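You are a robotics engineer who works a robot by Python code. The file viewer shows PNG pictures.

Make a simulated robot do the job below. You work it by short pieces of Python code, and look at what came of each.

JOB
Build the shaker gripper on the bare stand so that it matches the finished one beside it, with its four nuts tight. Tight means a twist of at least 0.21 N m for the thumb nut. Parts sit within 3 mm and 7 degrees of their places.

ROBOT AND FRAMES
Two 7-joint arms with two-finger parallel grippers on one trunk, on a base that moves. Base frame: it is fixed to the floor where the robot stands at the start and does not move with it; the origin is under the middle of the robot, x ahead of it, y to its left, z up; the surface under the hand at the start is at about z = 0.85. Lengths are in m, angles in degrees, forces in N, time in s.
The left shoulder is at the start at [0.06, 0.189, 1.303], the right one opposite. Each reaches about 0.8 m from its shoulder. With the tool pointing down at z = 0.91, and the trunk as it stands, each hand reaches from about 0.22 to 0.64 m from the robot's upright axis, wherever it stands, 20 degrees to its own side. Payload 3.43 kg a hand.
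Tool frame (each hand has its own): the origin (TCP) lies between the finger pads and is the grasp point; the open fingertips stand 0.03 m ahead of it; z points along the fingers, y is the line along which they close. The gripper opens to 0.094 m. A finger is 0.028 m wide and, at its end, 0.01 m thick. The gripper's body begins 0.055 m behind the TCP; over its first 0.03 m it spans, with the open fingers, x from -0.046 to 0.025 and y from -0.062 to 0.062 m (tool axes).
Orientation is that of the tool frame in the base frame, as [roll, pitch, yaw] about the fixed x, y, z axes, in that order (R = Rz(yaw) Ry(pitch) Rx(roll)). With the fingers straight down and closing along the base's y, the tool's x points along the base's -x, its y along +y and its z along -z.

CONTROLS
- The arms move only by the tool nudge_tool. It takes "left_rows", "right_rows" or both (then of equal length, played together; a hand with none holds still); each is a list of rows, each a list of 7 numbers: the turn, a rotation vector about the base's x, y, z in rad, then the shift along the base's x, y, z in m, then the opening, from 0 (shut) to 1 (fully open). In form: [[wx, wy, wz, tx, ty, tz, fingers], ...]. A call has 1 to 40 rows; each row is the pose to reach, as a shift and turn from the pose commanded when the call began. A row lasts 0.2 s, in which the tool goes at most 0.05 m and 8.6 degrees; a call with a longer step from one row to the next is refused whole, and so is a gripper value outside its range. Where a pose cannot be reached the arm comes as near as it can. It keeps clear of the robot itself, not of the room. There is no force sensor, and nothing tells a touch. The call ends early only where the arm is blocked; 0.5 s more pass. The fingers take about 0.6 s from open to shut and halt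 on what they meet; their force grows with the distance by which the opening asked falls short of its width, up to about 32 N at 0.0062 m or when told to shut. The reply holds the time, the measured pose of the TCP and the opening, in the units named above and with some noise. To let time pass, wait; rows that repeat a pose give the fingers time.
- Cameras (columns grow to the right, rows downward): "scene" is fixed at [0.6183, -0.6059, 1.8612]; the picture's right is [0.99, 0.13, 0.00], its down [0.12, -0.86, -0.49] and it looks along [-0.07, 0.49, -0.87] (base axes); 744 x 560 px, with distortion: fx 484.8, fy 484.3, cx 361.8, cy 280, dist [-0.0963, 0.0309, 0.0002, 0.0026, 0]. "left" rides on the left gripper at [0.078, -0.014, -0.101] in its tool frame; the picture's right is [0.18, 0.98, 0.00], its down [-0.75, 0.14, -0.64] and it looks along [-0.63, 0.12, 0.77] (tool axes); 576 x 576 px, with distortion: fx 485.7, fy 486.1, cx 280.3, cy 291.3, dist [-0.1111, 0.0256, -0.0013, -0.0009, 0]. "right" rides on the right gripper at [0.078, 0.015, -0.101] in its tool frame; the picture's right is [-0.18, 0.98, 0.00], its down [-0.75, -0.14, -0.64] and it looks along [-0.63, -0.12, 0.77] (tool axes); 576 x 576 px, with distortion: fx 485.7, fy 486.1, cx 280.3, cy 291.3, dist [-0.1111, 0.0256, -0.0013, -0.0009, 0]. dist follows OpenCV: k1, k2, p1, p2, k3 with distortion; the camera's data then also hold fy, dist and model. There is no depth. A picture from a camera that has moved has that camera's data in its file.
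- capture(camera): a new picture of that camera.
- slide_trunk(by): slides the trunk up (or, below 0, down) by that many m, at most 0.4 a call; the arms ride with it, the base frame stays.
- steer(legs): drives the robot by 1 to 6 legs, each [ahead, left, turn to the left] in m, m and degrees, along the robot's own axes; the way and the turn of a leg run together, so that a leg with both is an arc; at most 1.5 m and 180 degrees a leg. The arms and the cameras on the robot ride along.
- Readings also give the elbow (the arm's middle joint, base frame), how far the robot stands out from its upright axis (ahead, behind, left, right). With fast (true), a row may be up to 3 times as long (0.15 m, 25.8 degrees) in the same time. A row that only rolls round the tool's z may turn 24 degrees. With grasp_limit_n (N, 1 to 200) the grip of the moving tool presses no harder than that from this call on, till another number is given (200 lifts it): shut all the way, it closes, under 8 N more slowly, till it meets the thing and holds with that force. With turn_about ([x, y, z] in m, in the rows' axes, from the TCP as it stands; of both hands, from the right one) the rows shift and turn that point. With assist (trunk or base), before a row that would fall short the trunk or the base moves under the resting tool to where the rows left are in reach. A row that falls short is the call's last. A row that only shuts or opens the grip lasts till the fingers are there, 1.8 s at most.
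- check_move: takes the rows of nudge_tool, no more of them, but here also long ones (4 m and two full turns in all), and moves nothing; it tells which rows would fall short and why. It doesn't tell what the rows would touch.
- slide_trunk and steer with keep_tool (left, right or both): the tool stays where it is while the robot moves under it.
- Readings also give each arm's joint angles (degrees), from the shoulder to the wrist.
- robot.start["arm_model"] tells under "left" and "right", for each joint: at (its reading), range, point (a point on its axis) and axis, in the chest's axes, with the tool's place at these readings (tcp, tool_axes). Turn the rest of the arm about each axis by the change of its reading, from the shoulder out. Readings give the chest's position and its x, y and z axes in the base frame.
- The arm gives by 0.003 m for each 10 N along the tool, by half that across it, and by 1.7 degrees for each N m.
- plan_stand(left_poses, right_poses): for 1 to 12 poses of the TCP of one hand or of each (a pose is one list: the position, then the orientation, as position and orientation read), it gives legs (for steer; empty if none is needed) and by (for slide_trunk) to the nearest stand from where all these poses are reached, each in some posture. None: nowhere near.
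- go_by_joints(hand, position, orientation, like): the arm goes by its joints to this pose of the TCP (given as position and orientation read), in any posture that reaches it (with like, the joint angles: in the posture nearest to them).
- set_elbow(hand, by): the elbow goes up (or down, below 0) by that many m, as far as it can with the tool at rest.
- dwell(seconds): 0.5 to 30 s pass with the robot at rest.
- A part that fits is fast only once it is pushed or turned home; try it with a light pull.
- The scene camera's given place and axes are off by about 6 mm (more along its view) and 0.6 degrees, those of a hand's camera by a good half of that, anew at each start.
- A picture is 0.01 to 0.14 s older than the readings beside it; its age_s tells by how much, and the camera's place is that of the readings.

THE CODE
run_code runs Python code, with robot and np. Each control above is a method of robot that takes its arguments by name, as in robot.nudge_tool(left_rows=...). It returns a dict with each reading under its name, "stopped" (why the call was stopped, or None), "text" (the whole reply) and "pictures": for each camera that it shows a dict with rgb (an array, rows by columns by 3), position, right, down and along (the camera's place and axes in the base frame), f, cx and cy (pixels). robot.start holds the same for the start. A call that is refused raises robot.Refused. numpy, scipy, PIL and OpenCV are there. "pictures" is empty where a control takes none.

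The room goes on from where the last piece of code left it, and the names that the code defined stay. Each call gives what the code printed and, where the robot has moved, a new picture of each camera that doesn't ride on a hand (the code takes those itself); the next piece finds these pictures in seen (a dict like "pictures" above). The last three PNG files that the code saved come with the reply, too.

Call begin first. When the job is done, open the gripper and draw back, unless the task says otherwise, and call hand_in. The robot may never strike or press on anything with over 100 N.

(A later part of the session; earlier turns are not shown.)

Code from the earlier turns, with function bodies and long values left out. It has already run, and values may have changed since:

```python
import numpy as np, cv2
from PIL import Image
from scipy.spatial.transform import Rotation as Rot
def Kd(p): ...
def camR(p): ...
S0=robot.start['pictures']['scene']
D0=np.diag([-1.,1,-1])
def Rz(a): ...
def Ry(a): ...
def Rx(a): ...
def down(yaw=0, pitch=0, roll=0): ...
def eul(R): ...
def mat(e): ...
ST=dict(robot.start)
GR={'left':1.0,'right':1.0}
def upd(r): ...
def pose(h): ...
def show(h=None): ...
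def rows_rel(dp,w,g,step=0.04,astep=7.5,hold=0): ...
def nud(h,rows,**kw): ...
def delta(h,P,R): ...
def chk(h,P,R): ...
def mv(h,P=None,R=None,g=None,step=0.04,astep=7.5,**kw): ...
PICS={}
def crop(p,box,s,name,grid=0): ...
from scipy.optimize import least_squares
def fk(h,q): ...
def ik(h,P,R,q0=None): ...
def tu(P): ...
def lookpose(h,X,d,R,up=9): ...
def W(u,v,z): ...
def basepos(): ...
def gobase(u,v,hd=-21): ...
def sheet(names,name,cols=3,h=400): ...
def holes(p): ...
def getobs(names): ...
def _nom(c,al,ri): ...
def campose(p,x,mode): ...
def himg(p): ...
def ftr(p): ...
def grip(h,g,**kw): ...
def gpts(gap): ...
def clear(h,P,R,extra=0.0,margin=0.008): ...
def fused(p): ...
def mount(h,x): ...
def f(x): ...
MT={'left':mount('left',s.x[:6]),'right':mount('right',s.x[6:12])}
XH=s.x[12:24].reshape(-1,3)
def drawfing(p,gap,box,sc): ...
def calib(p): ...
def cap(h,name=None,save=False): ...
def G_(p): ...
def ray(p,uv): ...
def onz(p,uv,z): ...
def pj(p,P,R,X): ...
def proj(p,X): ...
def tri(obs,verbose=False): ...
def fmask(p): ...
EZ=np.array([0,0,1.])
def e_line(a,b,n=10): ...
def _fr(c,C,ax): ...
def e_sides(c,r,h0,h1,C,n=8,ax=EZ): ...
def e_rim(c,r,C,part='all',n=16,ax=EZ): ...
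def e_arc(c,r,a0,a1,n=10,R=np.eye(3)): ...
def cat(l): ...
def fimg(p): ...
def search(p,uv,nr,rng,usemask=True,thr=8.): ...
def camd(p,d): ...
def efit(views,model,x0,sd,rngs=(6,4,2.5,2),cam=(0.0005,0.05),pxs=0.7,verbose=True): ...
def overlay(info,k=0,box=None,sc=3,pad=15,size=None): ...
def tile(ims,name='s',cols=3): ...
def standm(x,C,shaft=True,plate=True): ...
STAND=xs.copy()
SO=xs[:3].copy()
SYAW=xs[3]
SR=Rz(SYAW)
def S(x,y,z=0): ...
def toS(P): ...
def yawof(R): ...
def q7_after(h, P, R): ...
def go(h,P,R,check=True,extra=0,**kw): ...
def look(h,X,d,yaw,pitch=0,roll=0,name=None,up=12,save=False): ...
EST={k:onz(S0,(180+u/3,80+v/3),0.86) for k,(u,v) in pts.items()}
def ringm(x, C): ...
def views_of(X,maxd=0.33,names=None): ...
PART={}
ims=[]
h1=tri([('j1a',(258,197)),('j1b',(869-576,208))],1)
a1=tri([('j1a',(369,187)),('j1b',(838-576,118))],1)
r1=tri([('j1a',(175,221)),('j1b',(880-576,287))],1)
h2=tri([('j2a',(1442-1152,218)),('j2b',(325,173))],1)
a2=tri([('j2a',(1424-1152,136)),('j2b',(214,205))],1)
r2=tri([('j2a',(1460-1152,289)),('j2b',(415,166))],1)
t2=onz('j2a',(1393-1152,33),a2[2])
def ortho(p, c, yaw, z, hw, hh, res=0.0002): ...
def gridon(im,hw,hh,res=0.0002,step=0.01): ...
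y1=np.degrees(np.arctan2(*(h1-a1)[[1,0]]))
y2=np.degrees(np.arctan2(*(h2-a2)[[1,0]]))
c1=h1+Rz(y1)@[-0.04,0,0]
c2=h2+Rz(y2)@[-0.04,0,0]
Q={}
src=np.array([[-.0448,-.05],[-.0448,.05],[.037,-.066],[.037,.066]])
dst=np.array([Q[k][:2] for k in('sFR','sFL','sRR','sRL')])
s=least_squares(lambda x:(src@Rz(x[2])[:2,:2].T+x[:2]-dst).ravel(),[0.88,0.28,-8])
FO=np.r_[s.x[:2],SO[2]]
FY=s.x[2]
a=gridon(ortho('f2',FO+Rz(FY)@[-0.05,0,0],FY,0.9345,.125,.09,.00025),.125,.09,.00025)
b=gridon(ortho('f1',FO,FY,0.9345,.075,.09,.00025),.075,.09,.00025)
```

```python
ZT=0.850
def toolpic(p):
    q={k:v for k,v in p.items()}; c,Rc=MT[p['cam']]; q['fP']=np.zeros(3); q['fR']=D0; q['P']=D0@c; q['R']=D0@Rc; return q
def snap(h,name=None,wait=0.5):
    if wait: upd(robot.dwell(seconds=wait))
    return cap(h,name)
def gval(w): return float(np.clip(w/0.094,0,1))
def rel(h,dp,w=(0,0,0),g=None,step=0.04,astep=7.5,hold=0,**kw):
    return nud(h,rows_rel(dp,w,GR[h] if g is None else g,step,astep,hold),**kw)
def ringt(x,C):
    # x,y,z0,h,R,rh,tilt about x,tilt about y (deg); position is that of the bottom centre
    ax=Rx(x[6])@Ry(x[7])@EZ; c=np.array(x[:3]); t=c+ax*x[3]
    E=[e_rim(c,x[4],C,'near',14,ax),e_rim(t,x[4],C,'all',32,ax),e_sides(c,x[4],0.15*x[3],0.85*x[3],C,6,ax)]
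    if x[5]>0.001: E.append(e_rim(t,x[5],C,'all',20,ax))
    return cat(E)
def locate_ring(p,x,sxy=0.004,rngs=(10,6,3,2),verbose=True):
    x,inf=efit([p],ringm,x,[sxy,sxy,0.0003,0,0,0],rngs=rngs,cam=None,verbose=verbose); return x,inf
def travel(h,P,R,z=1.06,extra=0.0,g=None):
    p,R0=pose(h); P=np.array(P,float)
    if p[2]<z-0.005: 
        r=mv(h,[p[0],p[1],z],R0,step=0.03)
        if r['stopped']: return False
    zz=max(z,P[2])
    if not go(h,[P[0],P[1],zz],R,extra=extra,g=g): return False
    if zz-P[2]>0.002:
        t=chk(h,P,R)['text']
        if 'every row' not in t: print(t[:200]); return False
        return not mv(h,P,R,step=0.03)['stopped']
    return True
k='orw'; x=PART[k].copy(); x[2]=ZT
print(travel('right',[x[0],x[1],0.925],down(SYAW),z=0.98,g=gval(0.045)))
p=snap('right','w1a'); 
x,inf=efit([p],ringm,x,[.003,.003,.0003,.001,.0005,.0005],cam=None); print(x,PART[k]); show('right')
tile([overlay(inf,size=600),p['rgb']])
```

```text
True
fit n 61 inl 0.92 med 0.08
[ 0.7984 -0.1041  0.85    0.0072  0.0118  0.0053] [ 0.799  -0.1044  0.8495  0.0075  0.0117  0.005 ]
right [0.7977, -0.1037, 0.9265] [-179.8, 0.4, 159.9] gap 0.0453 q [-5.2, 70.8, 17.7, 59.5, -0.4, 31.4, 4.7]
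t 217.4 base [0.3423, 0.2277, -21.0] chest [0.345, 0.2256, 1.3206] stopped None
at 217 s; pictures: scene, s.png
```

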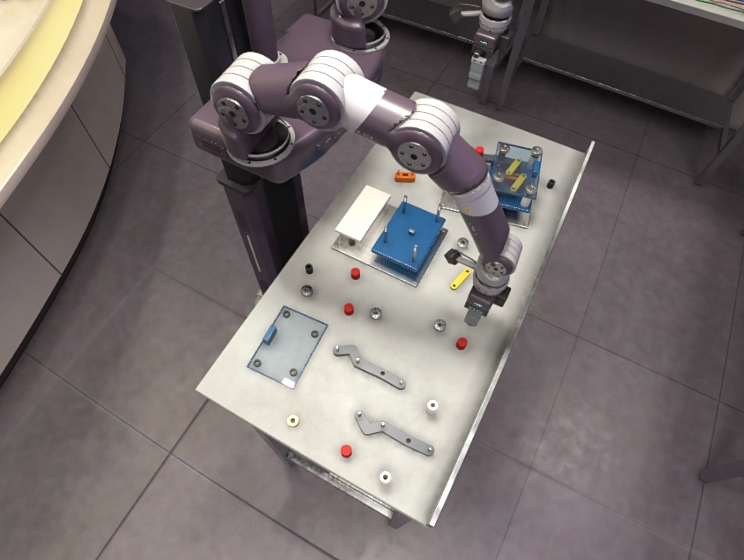

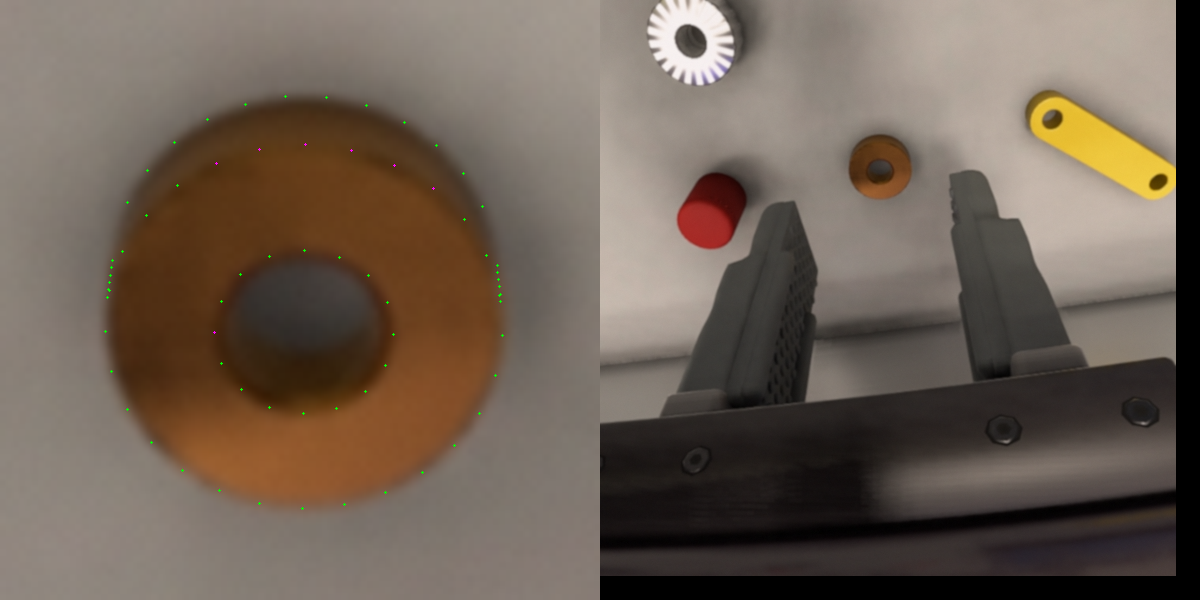

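```python
def fto(h,p,P,R,**kw):
    # move from the fused pose of picture p to pose P,R
    return rel(h,np.array(P)-p['fP'],Rot.from_matrix(R@p['fR'].T).as_rotvec(),**kw)
def inhand_ring(p,xh,sz=0.0005,tilt=1.0,rngs=(6,4,2.5,2),verbose=False,sxy=0.002):
    x,inf=efit([toolpic(p)],ringt,xh,[sxy,sxy,sz,0,0,0,tilt,tilt],rngs=rngs,cam=None,verbose=verbose); return x,inf
def toH(p,X): return (np.array(X)-p['fP'])@(p['fR']@D0)
def frH(P,R,X): return P+R@D0@np.array(X)
WASH=x.copy()
fto('right',p,[x[0],x[1],ZT+0.0315],down(SYAW),step=0.015,g=gval(0.04))
p=snap('right','w1b'); xh,inf=inhand_ring(p,np.r_[toH(p,x[:3]),x[3:6],0,0],tilt=0); print(p['fP'],xh*1000,inf['inl'])
if np.linalg.norm(xh[:2])<0.003:
    grip('right',0,grasp_limit_n=15); p=snap('right','w1c'); xh,inf2=inhand_ring(p,xh); print(ST['right_finger_gap'],xh*1000,inf2['inl'])
    rel('right',[0,0,0.05],step=0.015); p=snap('right','w1d'); xh,inf3=inhand_ring(p,xh); print(ST['right_finger_gap'],xh*1000,inf3['inl'],inf3['sd'])
    tile([overlay(i_,size=450,pad=40) for i_ in(inf,inf2,inf3)])
```

```text
[ 0.7994 -0.1047  0.8813] [ -0.5283  -0.3771 -31.3363   7.2389  11.8494   5.3303   0.       0.    ] 0.7543859649122807
0.023 [ -0.2922  -0.3211 -31.3695   7.2389  11.8494   5.3303 526.1153 804.6112] 0.7352941176470589
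0.023 [  -0.3422   -0.1777  -31.3066    7.2389   11.8494    5.3303  329.2307 1585.2228] 0.6888888888888889 [0.0003 0.0001 0.0004 0.     0.     0.     0.8036 0.6048]
at 223 s; pictures: scene, s.png
```

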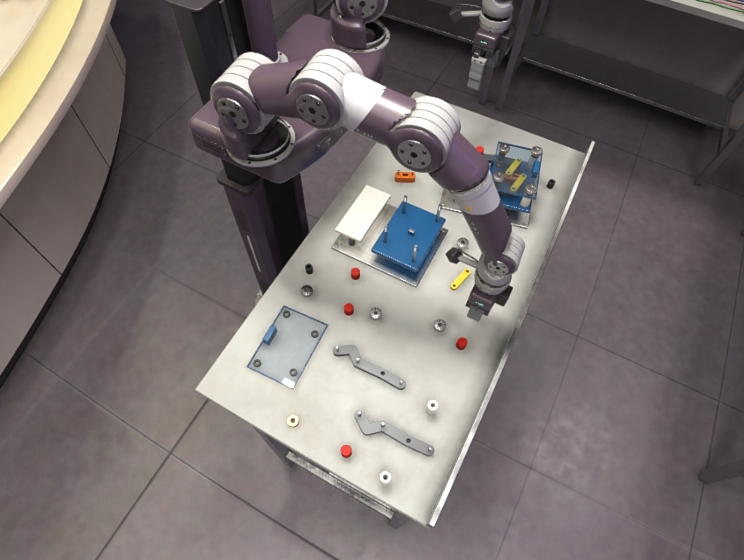

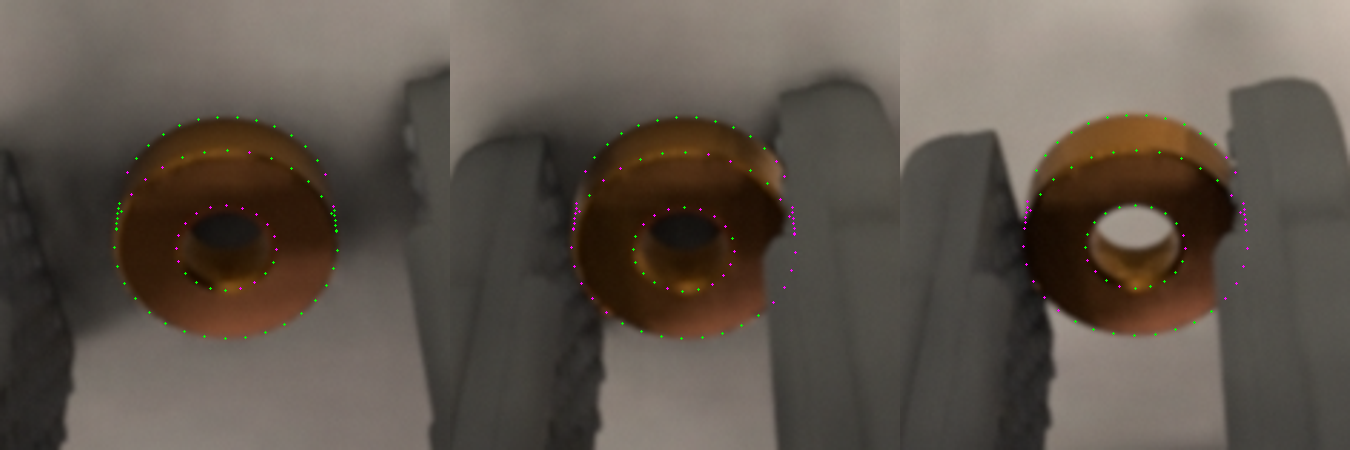

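```python
STUD={'FR':(STAND[4],-STAND[5]),'FL':(STAND[4],STAND[5]),'RR':(STAND[6],-STAND[7]),'RL':(STAND[6],STAND[7])}
SH=STAND[8]; SZ0={k:0.0 for k in STUD}; HAVE={'shaft':True}
def standnow(x,C):
    E=[]
    for k,(sx,sy) in STUD.items():
        c=S(sx,sy); z0=SZ0[k]
        if z0 is None: continue
        E+=[e_sides(c,STAND[9],z0+0.003,SH-0.003,C,14),e_rim(c+EZ*SH,STAND[9]-STAND[14],C,'all',14)]
        if z0==0: E.append(e_rim(c,STAND[9],C,'near',9))
    if HAVE['shaft']:
        a,b=STAND[10],STAND[11]; t=SO+EZ*STAND[12]
        for s in(-1,1): E+=[e_line(t+SR@[-a*.7,s*b,0],t+SR@[a*.7,s*b,0],6),e_line(t+SR@[s*a,-b*.6,0],t+SR@[s*a,b*.6,0],4)]
    return cat(E)
def hullmask(p,Xs,dil=5):
    m=np.zeros((576,576),np.uint8)
    for X in Xs: cv2.fillConvexPoly(m,cv2.convexHull(proj(p,X).round().astype(np.int32)),1)
    return cv2.dilate(m,np.ones((dil,dil),np.uint8))>0
def ringpts(x):
    a=np.linspace(0,2*np.pi,24); c=np.c_[np.cos(a),np.sin(a),0*a]*x[4]+x[:3]; return np.vstack([c,c+EZ*x[3]])
def truepose(p,held=None,model=None):
    if held is not None: p['xmask']=hullmask(toolpic(p),held)
    _,inf=efit([p],model or standnow,[0.],[0.],rngs=(5,3,2,2),cam=(0.0005,0.04),verbose=False)
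    d=inf['D'][0]; return p['fP']+d[:3],Rot.from_rotvec(d[3:]).as_matrix()@p['fR'],inf
def servo(h,ptH,target,R,held,n=3,model=None,tol=0.0,gain=None):
    # bring hand-frame point ptH to world target; averages the estimate of the commanded pose
    errs=[]; 
    for it in range(n):
        p=snap(h); P,Rt,inf=truepose(p,held,model); e=np.array(target)-frH(P,Rt,ptH); w=Rot.from_matrix(R@Rt.T).as_rotvec()
        print(' err',(e@SR*1000).round(2),'rot',np.degrees(w).round(2),'cam d',(inf['D'][0][:3]@SR*1000).round(1),'n',inf['n'],'inl %.2f'%inf['inl'])
        k=1/(it+1); c=e*k; wc=w*k if it<2 else 0*w
        c=c-np.cross(wc,Rt@D0@np.array(ptH))
        rel(h,c,wc)
    return inf
def above(h,ptH,target,yaw,z=1.06,extra=0.01):
    R=down(yaw); P=np.array(target)-Rz(yaw)@np.array(ptH); return travel(h,P,R,z=z,extra=extra)
XW=xh.copy(); tg=S(*STUD['FL'],SH+0.004)
print(above('right',XW[:3],tg,SYAW))
inf=servo('right',XW[:3],tg,down(SYAW),[ringpts(XW)])
tile([overlay(inf,box=(0,0,576,420),sc=2.2)])
```

```text
True
 err [ 0.12 -1.26 -1.52] rot [ 0.08  0.16 -0.02] cam d [ 0.1  0.4 -0.3] n 96 inl 0.96
 err [ 0.   -0.54  0.18] rot [ 0.1   0.15 -0.03] cam d [-0.3 -1.2  0.5] n 93 inl 0.96
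 err [-0.04  0.06  0.19] rot [ 0.09  0.15 -0.05] cam d [-0.4 -0.3  0.2] n 97 inl 0.97
at 230 s; pictures: scene, s.png
```

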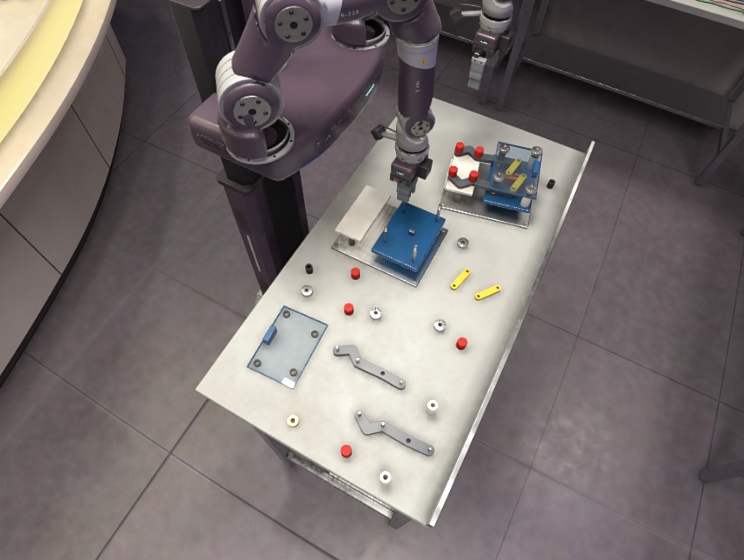

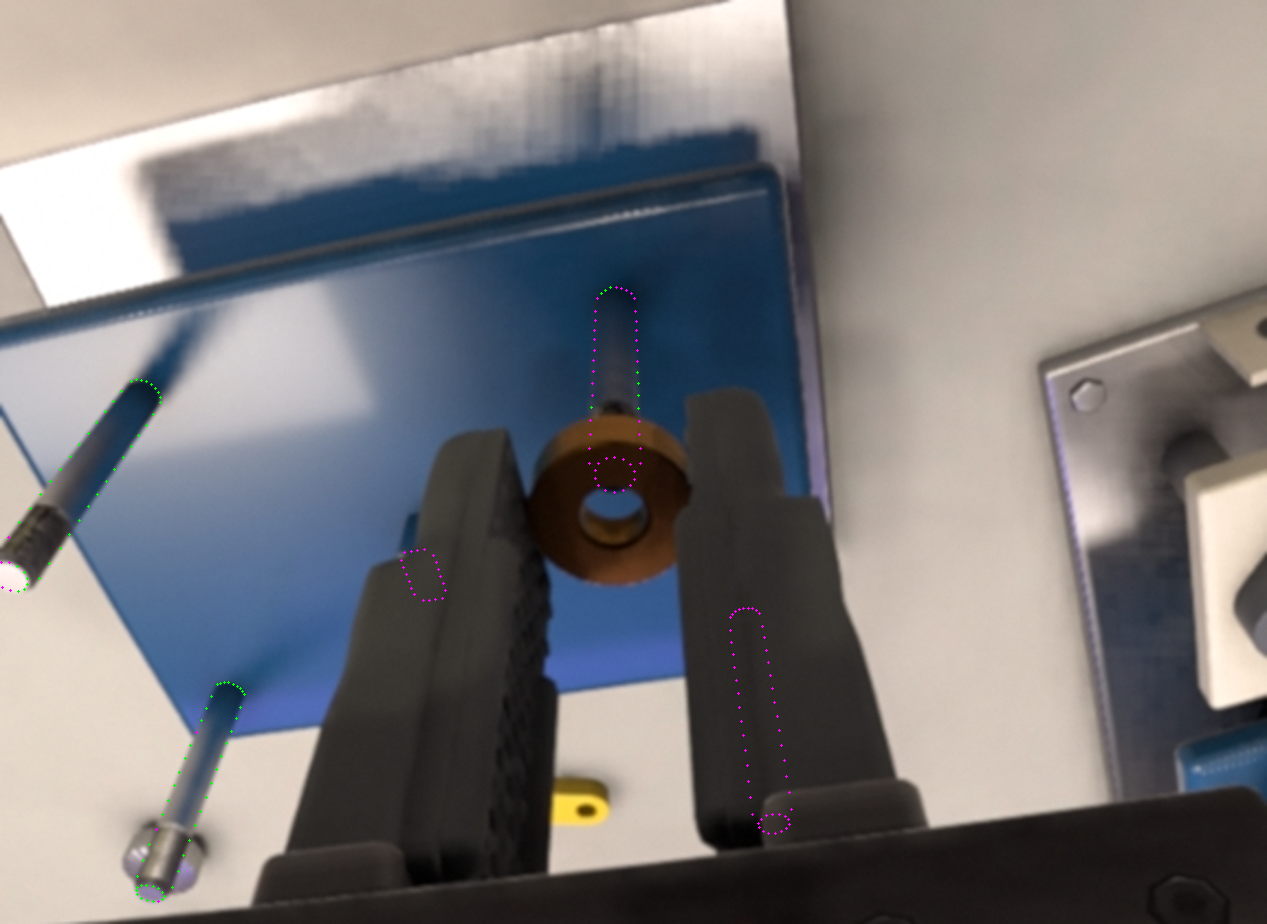

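```python
def status(h,xh,target=None,model=None,held=None):
    p=snap(h); x2,i2=inhand_ring(p,xh); P,Rt,inf=truepose(p,[ringpts(x2)],model)
    b=toS(frH(P,Rt,x2[:3]))*1000
    print('in hand',(x2[:3]*1000).round(2),x2[6:].round(1),'inl %.2f'%i2['inl'],'bottom in S',b.round(2),'gap',p['gap'],'fit n',inf['n'],'%.2f'%inf['inl']); return x2,b,p,i2
rel('right',[0,0,-0.009],step=0.002)
x2,b,p,i2=status('right',XW); print(STUD['FL'],SH)
tile([overlay(i2,size=600,pad=50)])
```

```text
in hand [ -0.41  -0.15 -31.35] [-0.2  1.6] inl 0.88 bottom in S [-45.11  49.71  58.42] gap 0.023 fit n 69 0.99
(np.float64(-0.04481369645152087), np.float64(0.04990169915179494)) 0.06271270211844891
at 232 s; pictures: scene, s.png
```

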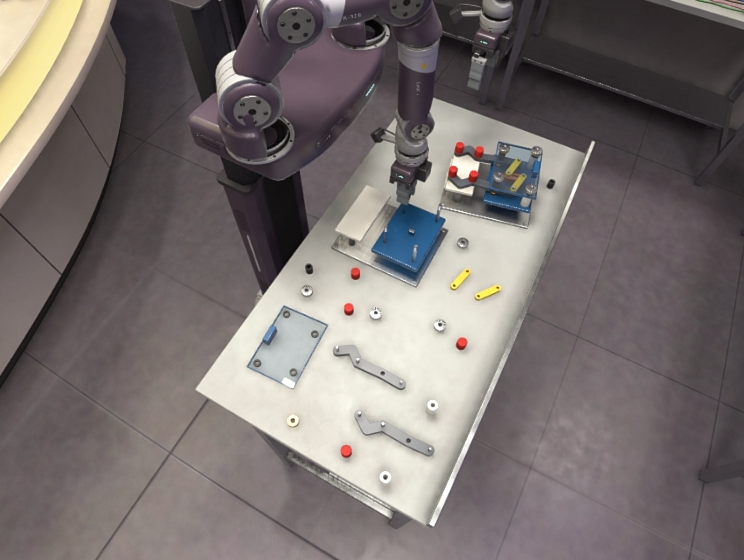

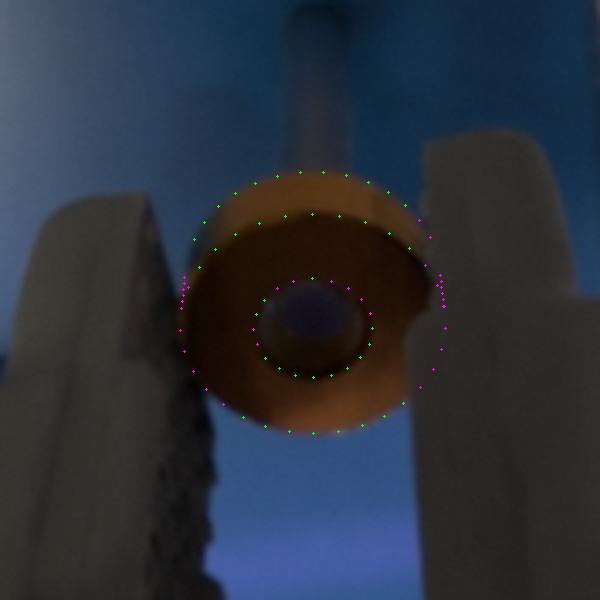

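```python
def slide_ring(h,xh,b,zend,stages=(0.012,0.02,0.03),step=0.004):
    k=0
    while b[2]/1000-zend>0.0008:
        d=min(stages[min(k,len(stages)-1)],b[2]/1000-zend); z0=b[2]; k+=1
        r=rel(h,[0,0,-d],step=step); x2,b,p,i2=status(h,xh)
        if r['stopped'] or (z0-b[2])/1000<d-0.002 or np.linalg.norm(x2[:3]-xh[:3])>0.002: print('HELD UP'); return False,b,i2
        if k>5: break
    return True,b,i2
def release(h,width,up=0.085,extra=0.008):
    grip(h,gval(width+extra)); upd(robot.dwell(seconds=0.5)); rel(h,[0,0,up],step=0.012)
ok,b,i2=slide_ring('right',XW,b,0.001)
if ok:
    release('right',0.0236); SZ0['FL']=0.012
    p=snap('right','chk'); tile([overlay(i2,size=576,pad=50),p['rgb']])
```

```text
in hand [ -0.42  -0.12 -31.35] [-0.   1.6] inl 0.74 bottom in S [-44.94  49.5   47.08] gap 0.023 fit n 57 0.95
in hand [ -0.53  -0.02 -31.24] [-0.   1.5] inl 0.76 bottom in S [-44.99  49.63  26.07] gap 0.023 fit n 56 0.96
in hand [ -0.7   -0.2  -31.22] [0.5 0.7] inl 0.92 bottom in S [-45.57  49.37   0.75] gap 0.023 fit n 35 0.91
at 242 s; pictures: scene, s.png
```

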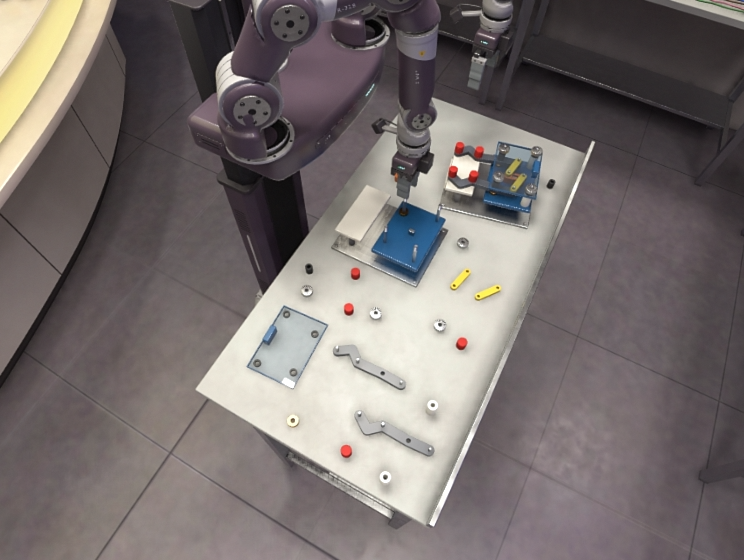

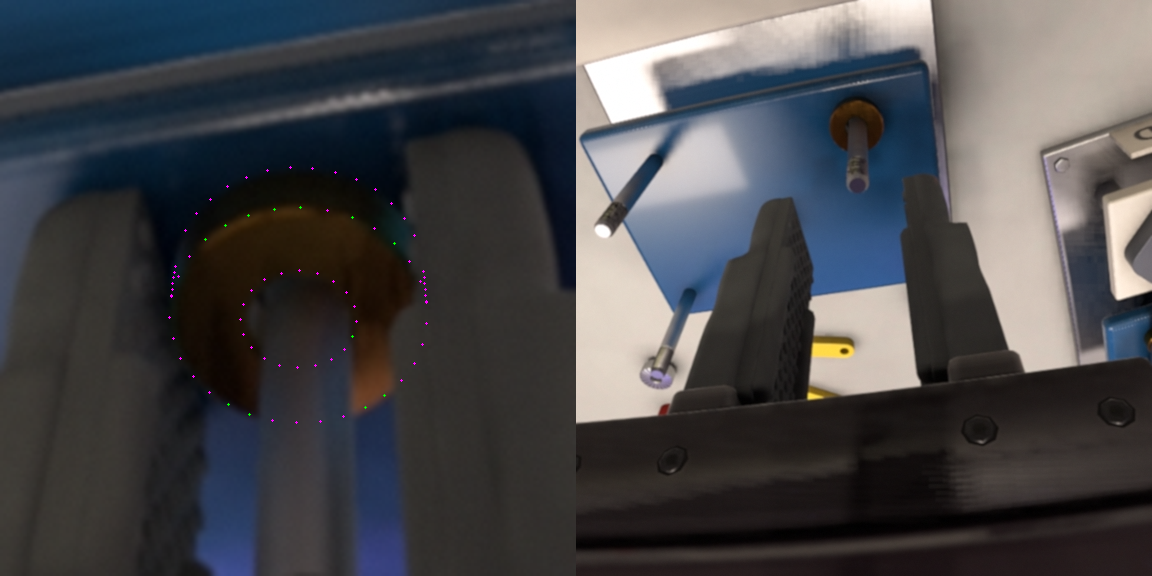

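```python
def c3(u,v): return np.array([180+(u+.5)/3-.5,80+(v+.5)/3-.5])
kn=[(c3(608,879),h1),(c3(685,1081),h2),(c3(757,976),[0.7222,-0.3234,0.8912]),(c3(616,1192),[0.6457,-0.4737,0.8912]),(c3(875,719),[0.799,-0.1044,0.857]),(c3(846,786),[0.7776,-0.1681,0.8725]),
(c3(895,650),XH[0]),(c3(954,624),XH[1]),(c3(822,618),XH[2]),(c3(863,574),XH[3]),(c3(677,351),S(*STUD['FL'],SH)),(c3(618,442),S(*STUD['FR'],SH)),(c3(708,499),S(*STUD['RR'],SH)),(c3(839,194),Q['capLt']),(c3(820,265),Q['capRt']),(c3(881,281),Q['capRm']),(c3(534,841),a1),(c3(539,999),t2)]
U=np.array([k[0] for k in kn]); Xk=np.array([k[1] for k in kn]); Ps,Rs=np.array(S0['position']),Rot.from_matrix(camR(S0)).as_matrix()
s=least_squares(lambda x:np.r_[(pj(S0,Ps+x[:3],Rs@Rot.from_rotvec(x[3:]).as_matrix(),Xk)-U).ravel()/0.5,x[:3]/0.007,x[3:]/0.012],np.zeros(6),x_scale=1e-3,loss='soft_l1'); print(s.x,(s.fun[:-6]*.5).std())
SCP,SCR=Ps+s.x[:3],Rs@Rot.from_rotvec(s.x[3:]).as_matrix(); S0['P'],S0['R']=SCP,SCR
_cal=calib
def calib(p):
    if p['cam']=='scene': p['P'],p['R']=SCP,SCR; return p
    return _cal(p)
tops={'brass':(338,1021,.857),'red1':(526,573,.8725),'red2':(506,680,.8725),'red4':(499,1108,.8725),'blk1':(385,560,.873),'blk2':(1116,304,.873),'nut1':(379,630,.866),'nut2':(587,697,.866),'nut3':(780,734,.866),'nut4':(849,486,.866),'crank':(676,285,.868),'tab':(268,760,.875)}
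for k,(u,v,z) in tops.items(): EST[k]=onz(S0,c3(u,v),z); print(k,EST[k],tu(EST[k])[:2])
x=WASH.copy(); x[:2]=EST['brass'][:2]
print(travel('right',[x[0],x[1],0.925],down(-60),z=1.04,g=gval(0.045)))
p=snap('right','w2a'); x,inf=locate_ring(p,x); print(x); show('right')
x_,inf=efit([p],ringm,x,[.003,.003,.0003,.001,.0005,.0005],cam=None); print(x_)
tile([overlay(inf,size=576),p['rgb']])
```

```text
[ 0.0041  0.0052  0.0042 -0.0023 -0.0092 -0.01  ] 0.4671685247464496
brass [ 0.4417 -0.3887  0.857 ] [ 0.5517 -0.2046]
red1 [ 0.5168 -0.0233  0.8725] [0.4908 0.1635]
red2 [ 0.5163 -0.119   0.8725] [0.5247 0.0739]
red4 [ 0.5621 -0.4322  0.8725] [ 0.6797 -0.202 ]
blk1 [ 0.4035 -0.028   0.873 ] [0.3867 0.1184]
blk2 [0.9983 0.3329 0.873 ] [0.8127 0.6685]
nut1 [ 0.4102 -0.0875  0.866 ] [0.4143 0.0654]
nut2 [ 0.5789 -0.1211  0.866 ] [0.5839 0.0944]
nut3 [ 0.7266 -0.1306  0.866 ] [0.7251 0.1384]
nut4 [0.7677 0.1025 0.866 ] [0.68   0.3708]
crank [0.6033 0.2979 0.868 ] [0.4564 0.4943]
tab [ 0.3525 -0.2117  0.875 ] [ 0.405  -0.0713]
True
fit n 68 inl 0.71 med 0.54
[ 0.4433 -0.3889  0.8498  0.0072  0.0118  0.0053]
right [0.4401, -0.3867, 0.9251] [179.9, -0.2, 120.3] gap 0.0454 q [54.4, 57.5, 34.1, 65.3, 0.2, 23.2, -15.7]
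t 248.3 base [0.3423, 0.2277, -21.0] chest [0.3434, 0.2242, 1.3205] stopped None
fit n 68 inl 0.94 med 0.09
[ 0.4432 -0.3884  0.8498  0.0083  0.0115  0.0052]
at 248 s; pictures: scene, s.png
```

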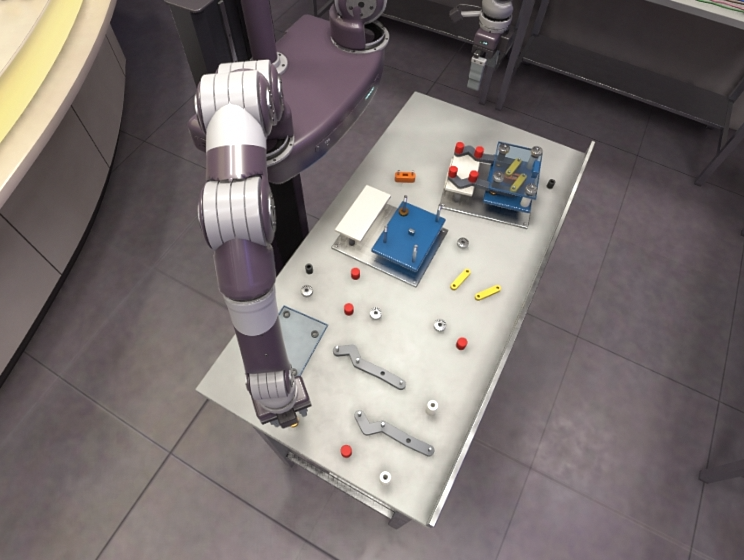

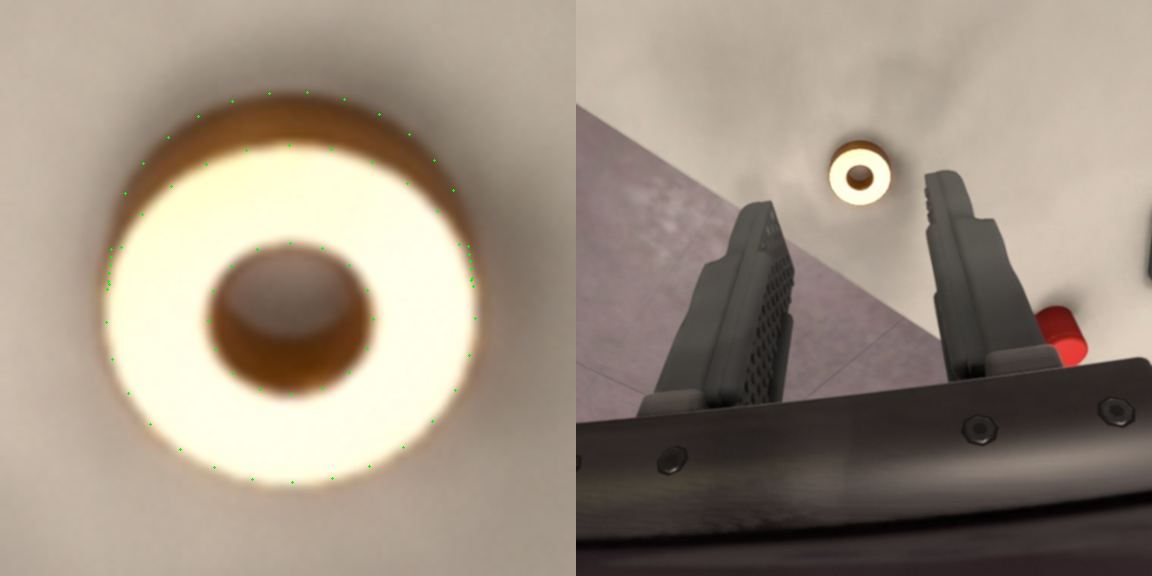

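```python
def pick_ring(h,p,x,yaw,tipz,opening,force=15,lift=0.05):
    fto(h,p,[x[0],x[1],ZT+0.03+tipz],down(yaw),step=0.012,g=gval(opening))
    p=snap(h); xh,i1=inhand_ring(p,np.r_[toH(p,[x[0],x[1],ZT]),x[3:6],0,0],tilt=0); print('at grasp',p['fP'],(xh[:3]*1000).round(2),'%.2f'%i1['inl'])
    zs=[ZT-p['fP'][2]]
    if np.linalg.norm(xh[:2])>0.004: return None,[i1]
    if np.linalg.norm(xh[:2])>0.0009:
        rel(h,Rz(yaw)@[xh[0],xh[1],0]); p=snap(h); xh,i1=inhand_ring(p,np.r_[0,0,ZT-p['fP'][2],x[3:6],0,0],tilt=0); print('again',(xh[:3]*1000).round(2))
    grip(h,0,grasp_limit_n=force); p=snap(h); xh,i2=inhand_ring(p,xh,sz=0.0003); print('shut',p['gap'],(xh[:3]*1000).round(2),xh[6:].round(1),'%.2f'%i2['inl'])
    rel(h,[0,0,lift],step=0.012); p=snap(h); x0=xh.copy(); x0[6:]=0; xh,i3=inhand_ring(p,x0,sz=0.0003); print('lifted',p['gap'],(xh[:3]*1000).round(2),xh[6:].round(1),'%.2f'%i3['inl'])
    return xh,[i1,i2,i3]
def engage_ring(h,xh,key,yaw,depth=0.005,z=1.06):
    tg=S(*STUD[key],SH+0.004)
    if not above(h,xh[:3],tg,yaw,z=z): return None
    p=snap(h); x2,i2=inhand_ring(p,xh,sz=0.0002); print('over stud',(x2[:3]*1000).round(2),x2[6:].round(1),'%.2f'%i2['inl'])
    pt=(xh[:3]+x2[:3])/2
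    inf=servo(h,pt,tg,down(yaw),[ringpts(xh)])
    rel(h,[0,0,-0.004-depth],step=0.002)
    x2,b,p,i2=status(h,xh); print('want',np.array(STUD[key])*1000,(SH-depth)*1000)
    return x2,b,inf,i2
x=x_.copy(); x[3:6]=[0.0078,0.0117,0.0052]
XW,ii=pick_ring('right',p,x,-60,0.0015,0.04)
x2,b,inf,i2=engage_ring('right',XW,'FR',SYAW)
tile([overlay(ii[-1],size=576,pad=40),overlay(inf,box=(0,0,576,576),sc=1),overlay(i2,size=576,pad=40)])
```

```text
at grasp [ 0.4437 -0.3874  0.883 ] [  1.44  -0.68 -33.74] 0.92
again [ -0.46  -0.48 -33.78]
shut 0.0228 [ -0.02  -0.48 -33.55] [0.1 0.2] 0.94
lifted 0.0228 [ -0.17  -0.48 -33.44] [0.3 0.2] 0.90
over stud [ -0.23  -0.47 -33.4 ] [ 0.4 -0.5] 0.68
 err [-0.09 -1.46  0.64] rot [-0.04  0.14 -0.33] cam d [ 0.2 -0.2 -0.3] n 132 inl 0.98
 err [-0.35  0.35  0.3 ] rot [-0.02  0.    0.2 ] cam d [-0.3 -0.1 -0.3] n 129 inl 0.98
 err [-0.22  0.47  0.29] rot [-0.    0.01  0.19] cam d [-0.3 -0.2 -0.3] n 129 inl 0.98
in hand [ -0.27  -0.42 -33.22] [ 0.2 -1. ] inl 0.66 bottom in S [-44.85 -49.85  59.05] gap 0.0228 fit n 106 0.98
want [-44.8137 -49.9017] 57.71270211844892
at 266 s; pictures: scene, s.png
```

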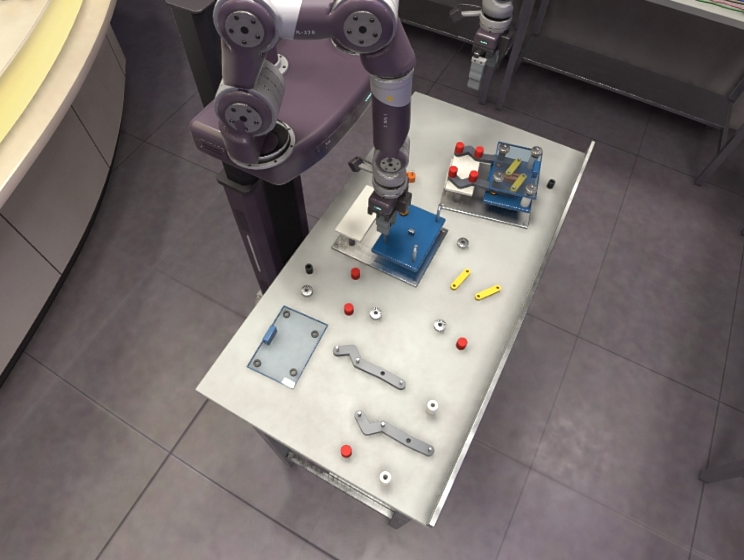

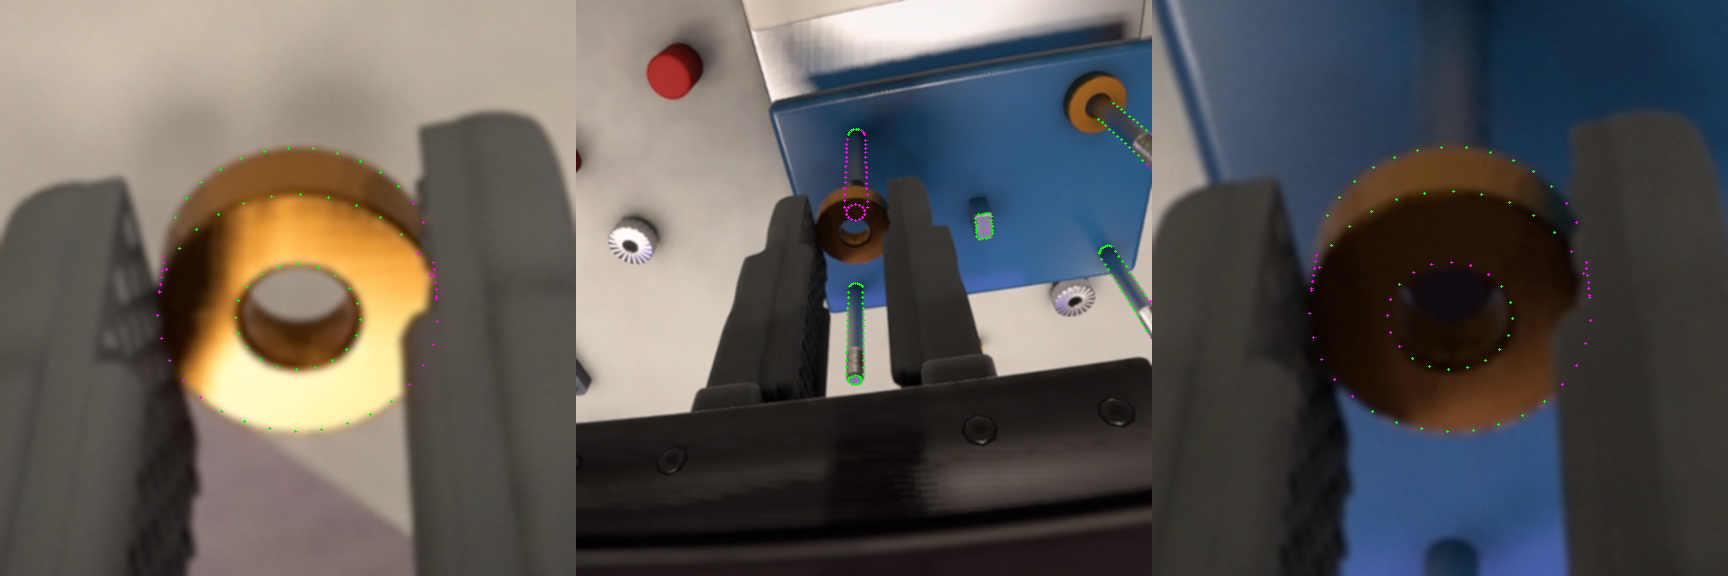

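```python
ok,b,i2=slide_ring('right',XW,b,0.001)
if ok:
    release('right',0.0236); SZ0['FR']=0.012
    p=snap('right','chk')
    c=EST['crank']; go('right',[0.60,0.2,1.08],down(SYAW),g=1.0)
    look('right',c,0.29,0,name='k1',up=14); look('right',c,0.24,-80,name='k2',up=14); show()
    tile([p['rgb'][:420]]+[PICS[n]['rgb'][:420] for n in('k1','k2') if n in PICS])
```

```text
in hand [ -0.27  -0.4  -33.21] [ 0.3 -0.6] inl 0.72 bottom in S [-45.11 -49.69  46.85] gap 0.0228 fit n 88 0.95
in hand [ -0.31  -0.31 -33.22] [ 0.  -0.6] inl 0.74 bottom in S [-45.06 -49.75  26.35] gap 0.0228 fit n 70 0.94
in hand [ -0.03  -0.03 -33.43] [0.  0.2] inl 0.93 bottom in S [-45.03 -49.23   0.39] gap 0.0228 fit n 52 0.90
[0.6  0.2  1.08] right hand would fall short: row 3, 4 (row 3: the arm would meet the robot's body; short by 0.036 m and 0.0 degrees; the last pose is in reach with the trunk moved by -0.05 m; with assist the robot lo
[0.559 0.306 1.029] right hand would fall short: row 2, 3, 4, 5, 6 (row 2: the arm would meet the robot's body; short by 0.045 m and 3.0 degrees; no clear posture reaches the last pose from here; it does with the base -0
not clear {'stand'} [0.603 0.321 0.984]
left [0.7585, 0.4385, 1.1306] [-180.0, 0.0, 158.7] gap 0.0939 q [32.1, 18.8, 11.5, 127.2, 0.1, 22.4, -32.6]
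right [0.5782, 0.0446, 1.0291] [180.0, 0.0, 159.7] gap 0.0316 q [-24.5, -4.2, 72.0, 98.8, 0.1, 13.4, 23.7]
t 275.7 base [0.3423, 0.2277, -21.0] chest [0.344, 0.227, 1.3029] stopped None
at 276 s; pictures: scene, s.png
```

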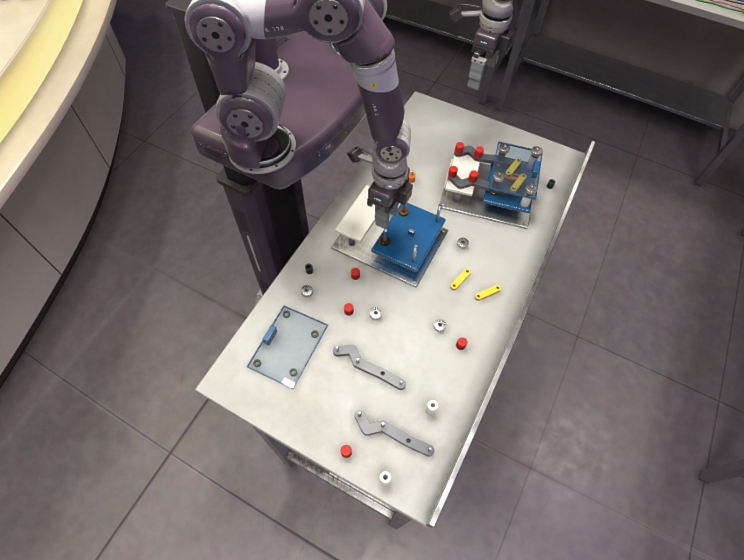

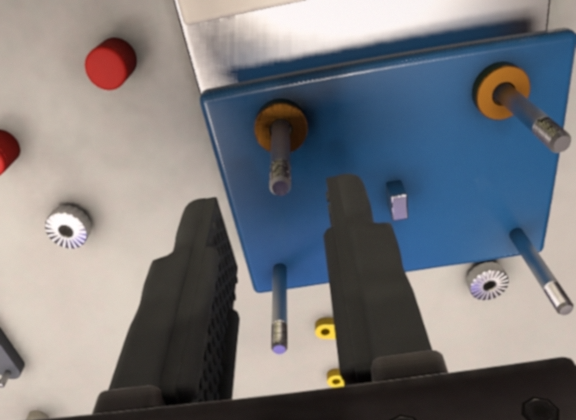

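```python
def e_edge(a,b,nrm,h,C,o,R,n=8):
    # top edge of a side wall, and its bottom edge where the wall faces the camera
    a=np.array(a,float);b=np.array(b,float); up=R[:,2]*h; A=o+R@np.r_[a,0]; B_=o+R@np.r_[b,0]; N=R@np.r_[nrm,0]
    X,Tn=e_line(A+up,B_+up,n); Xb,Tb=e_line(A,B_,n)
    if (C-(A+B_)/2)@N<0.004: Xb=Xb*0+C+np.array([0,0,-1e-3])+np.array([1.,0,0])   # hidden: sent out of the picture
    return cat([(X,Tn),(Xb,Tb)])
def e_seg(a,b,w,h,C,o,R,t=(0.1,0.9),t2=None,n=8):
    a=np.array(a,float);b=np.array(b,float); d=b-a; nr=np.array([-d[1],d[0]])/np.linalg.norm(d); E=[]
    for s,tt in((1,t),(-1,t2 or t)): E.append(e_edge(a+d*tt[0]+s*w*nr,a+d*tt[1]+s*w*nr,s*nr,h,C,o,R,n))
    return cat(E)
def e_pin(c,r,h,C,ax,ch=0.0007):
    return cat([e_sides(c,r,0.002,h-0.002,C,5,ax),e_rim(c+ax*h,r-ch,C,'all',10,ax),e_rim(c,r,C,'near',4,ax)])
def posR(x): return Rz(x[3])@Rx(x[4])@Ry(x[5])
JG=np.array([0.045,-0.0048,-0.0595,-0.0835,0.0225,-0.111,0.005,0.01025,0.010,0.0045,0.00275,0.0155,0.004,0.017])
def jawm(s,g=None):
    def m(x,C):
        q=x[6:] if len(x)>6 else JG; o=np.array(x[:3]); R=posR(x); ax=R[:,2]; w,h=q[7],q[8]
        P=[np.array(v) for v in[(q[0],s*q[1]),(0,0),(q[2],0),(q[3],s*q[4]),(q[5],s*q[6])]]; T3=lambda v:o+R@np.r_[v,h]
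        a0=np.degrees(np.arctan2(P[0][1],P[0][0])); a4=np.degrees(np.arctan2(*(P[4]-P[3])[::-1]))
        E=[e_seg(P[0],P[1],w,h,C,o,R,(0.05,0.9),n=10),e_seg(P[1],P[2],w,h,C,o,R,(0.05,0.85),n=12),e_seg(P[2],P[3],w,h,C,o,R,(0.25,0.65),n=4),e_seg(P[3],P[4],w,h,C,o,R,(0.35,0.9),n=4),
           e_arc(T3(P[0]),w,a0-80,a0+80,10,R),e_arc(T3(P[4]),w,a4-80,a4+80,8,R),e_rim(T3(P[1]),q[9],C,'all',20,ax),
           e_pin(T3(P[0]),q[10],q[11],C,ax),e_pin(T3(P[2]),q[12],q[13],C,ax,0.001),e_pin(T3(P[4]),q[12],q[13],C,ax,0.001)]
        return cat(E)
    return m
def pj(p,P,R,X):
    c=(np.reshape(X,(-1,3))-P)@R; z=np.maximum(c[:,2],1e-3); x=np.clip(c[:,0]/z,-1.5,1.5); y=np.clip(c[:,1]/z,-1.5,1.5); k1,k2,p1,p2,k3=p['dist']; r2=x*x+y*y; s=1+r2*(k1+r2*k2)
    uv=np.c_[(x*s+2*p1*x*y+p2*(r2+2*x*x))*p['f']+p['cx'],(y*s+p1*(r2+2*y*y)+2*p2*x*y)*p['fy']+p['cy']]
    uv[(c[:,2]<0.02)|(np.linalg.norm(c,axis=1)>0.9)*(p['cam']!='scene')]=-500; return uv
sdg=[.001]*7+[.0005,.001,.0005,.0004,.001,.0004,.001]
xj1,i1=efit(['j1a','j1b'],jawm(1),np.r_[h1[:2],ZT,y1,0,0,JG],[.002,.002,.0003,1,0,0]+sdg,rngs=(4,3,2,2)); print(xj1)
xj2,i2=efit(['j2a','j2b'],jawm(-1),np.r_[h2[:2],ZT,y2,0,0,JG],[.002,.002,.0003,1,0,0]+sdg,rngs=(4,3,2,2)); print(xj2)
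tile([overlay(i1,0,box=(140,100,500,260),sc=3),overlay(i2,1,box=(90,100,450,260),sc=3)],cols=1)
```

```text
fit n 304 inl 0.87 med 0.18
[  0.613   -0.2617   0.85   -16.8555   0.       0.       0.0446  -0.0046  -0.0593  -0.0829   0.0226  -0.111    0.0055   0.0105   0.011    0.0044   0.0024   0.0149
   0.0039   0.0172]
fit n 344 inl 0.90 med 0.21
[  0.6825  -0.3948   0.8499 -22.0446   0.       0.       0.0447  -0.0045  -0.0592  -0.0832   0.0226  -0.1109   0.005    0.0104   0.0112   0.0044   0.0028   0.0156
   0.0038   0.0173]
at 276 s; pictures: s.png
```

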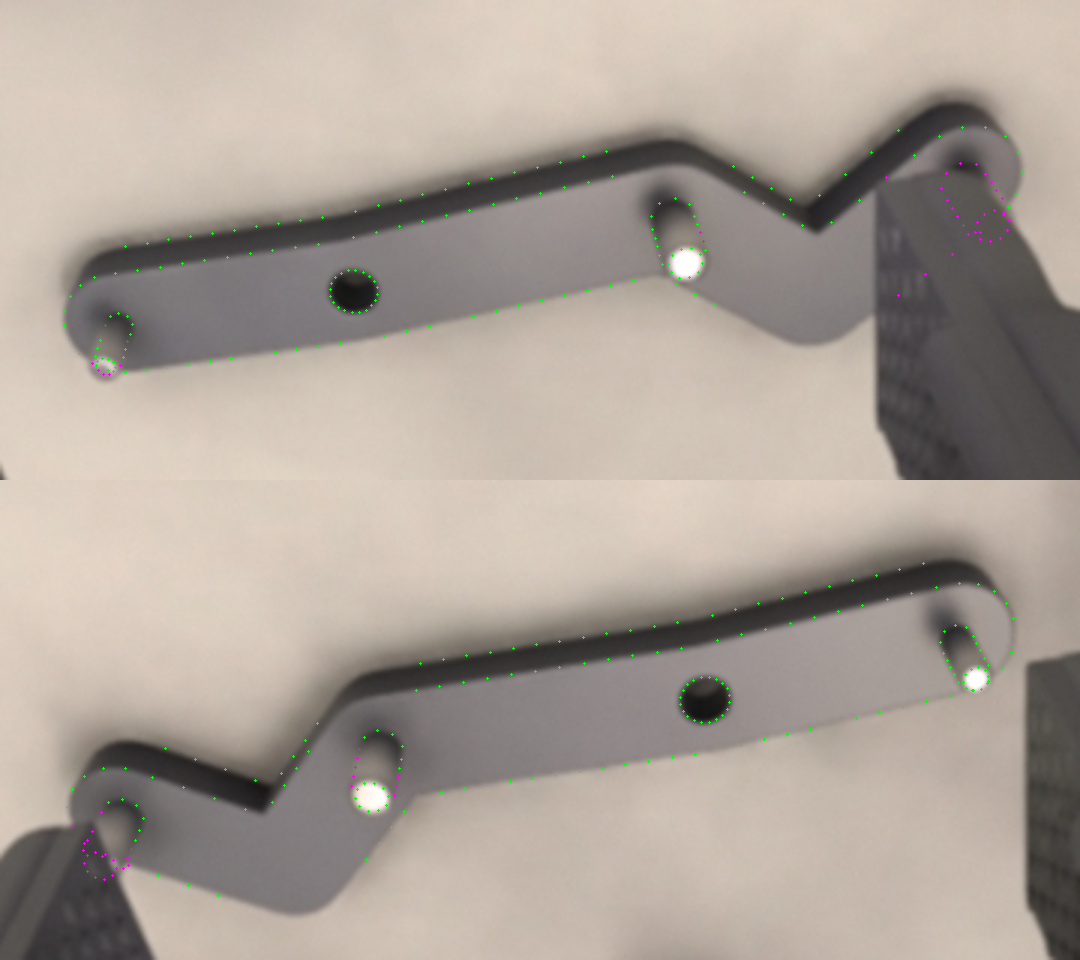

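```python
JG=(xj1[6:]+xj2[6:])/2; JG[10]=0.00275; JG[11]=0.0155; print(JG)
def fit_pose(p,model,x,sd,rngs=(6,4,2.5,2),hand=False):
    return efit([toolpic(p) if hand else p],model,x,sd,rngs=rngs,cam=None,verbose=False)
def poseH(p,x):
    R=(p['fR']@D0).T@posR(x); e=Rot.from_matrix(R).as_euler('ZXY',degrees=True); return np.r_[toH(p,x[:3]),e]
def fmt(x): return '%s mm %s deg'%((np.array(x[:3])*1000).round(2),np.array(x[3:6]).round(2))
def pick_flat(h,model,x,gp,gyaw,tipz,opening,force=200,z=1.04,lift=0.05,hover=0.04):
    # gp: grasp point in the part's frame, gyaw: hand yaw relative to the part
    G=lambda x:(np.array(x[:3])+Rz(x[3])@[gp[0],gp[1],0])*[1,1,0]
    if not travel(h,G(x)+EZ*(ZT+0.03+hover),down(x[3]+gyaw),z=z,g=gval(opening)): return None,[]
    p=snap(h); x,i0=fit_pose(p,model,x,[.003,.003,.0002,2,0,0],rngs=(8,5,3,2)); print('seen',fmt(x),'%d %.2f'%(i0['n'],i0['inl']))
    if i0['inl']<0.6: return None,[i0]
    fto(h,p,G(x)+EZ*(ZT+0.03+tipz),down(x[3]+gyaw),step=0.012)
    p=snap(h); xh,i1=fit_pose(p,model,poseH(p,x),[.002,.002,.0004,1,0,0],hand=True); e=G(xh); print('at grasp',p['fP'],fmt(xh),'off',(e*1000).round(2),'%.2f'%i1['inl'])
    if np.linalg.norm(e)>0.004: return None,[i0,i1]
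    if abs(e[1])>0.0007 or abs(e[0])>0.0015:
        rel(h,Rz(x[3]+gyaw)@e); p=snap(h); xh[:3]-=e; xh,i1=fit_pose(p,model,xh,[.002,.002,.0004,1,0,0],hand=True); print('again',fmt(xh))
    grip(h,0,grasp_limit_n=force); p=snap(h); xh,i2=fit_pose(p,model,xh,[.001,.001,.0003,1,.5,.5],hand=True); print('shut',p['gap'],fmt(xh),'%.2f'%i2['inl'])
    rel(h,[0,0,lift],step=0.01); p=snap(h); xh,i3=fit_pose(p,model,xh,[.001,.001,.0003,1,1,1],hand=True); print('lifted',p['gap'],fmt(xh),'%.2f'%i3['inl'],i3['sd'])
    return xh,[i0,i1,i2,i3]
mv('right',[0.60,-0.05,1.05],down(SYAW))
XJ,ii=pick_flat('right',jawm(1),xj1[:6],(-0.02,0),0,0.002,0.04)
tile([overlay(i_,box=(100,0,460,360),sc=2) for i_ in ii[-3::2]])
```

```text
[ 0.0447 -0.0045 -0.0592 -0.0831  0.0226 -0.1109  0.0053  0.0105  0.0111  0.0044  0.0027  0.0155  0.0039  0.0172]
seen [ 613.11 -261.69  850.14] mm [-16.94   0.     0.  ] deg 128 0.86
at grasp [ 0.5939 -0.2567  0.8806] [ 19.07   1.01 -30.66] mm [-0.2   0.02 -0.05] deg off [-0.93  1.08 -0.  ] 0.90
again [ 20.11  -0.18 -30.15] mm [-0.19  0.02 -0.05] deg
shut 0.0204 [ 20.26  -0.42 -30.17] mm [-0.15 -0.31 -0.24] deg 0.81
lifted 0.0204 [ 20.23  -0.38 -30.14] mm [-0.04 -0.4  -0.27] deg 0.80 [0.0002 0.0001 0.0002 0.0642 0.2635 0.1715]
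at 287 s; pictures: scene, s.png
```

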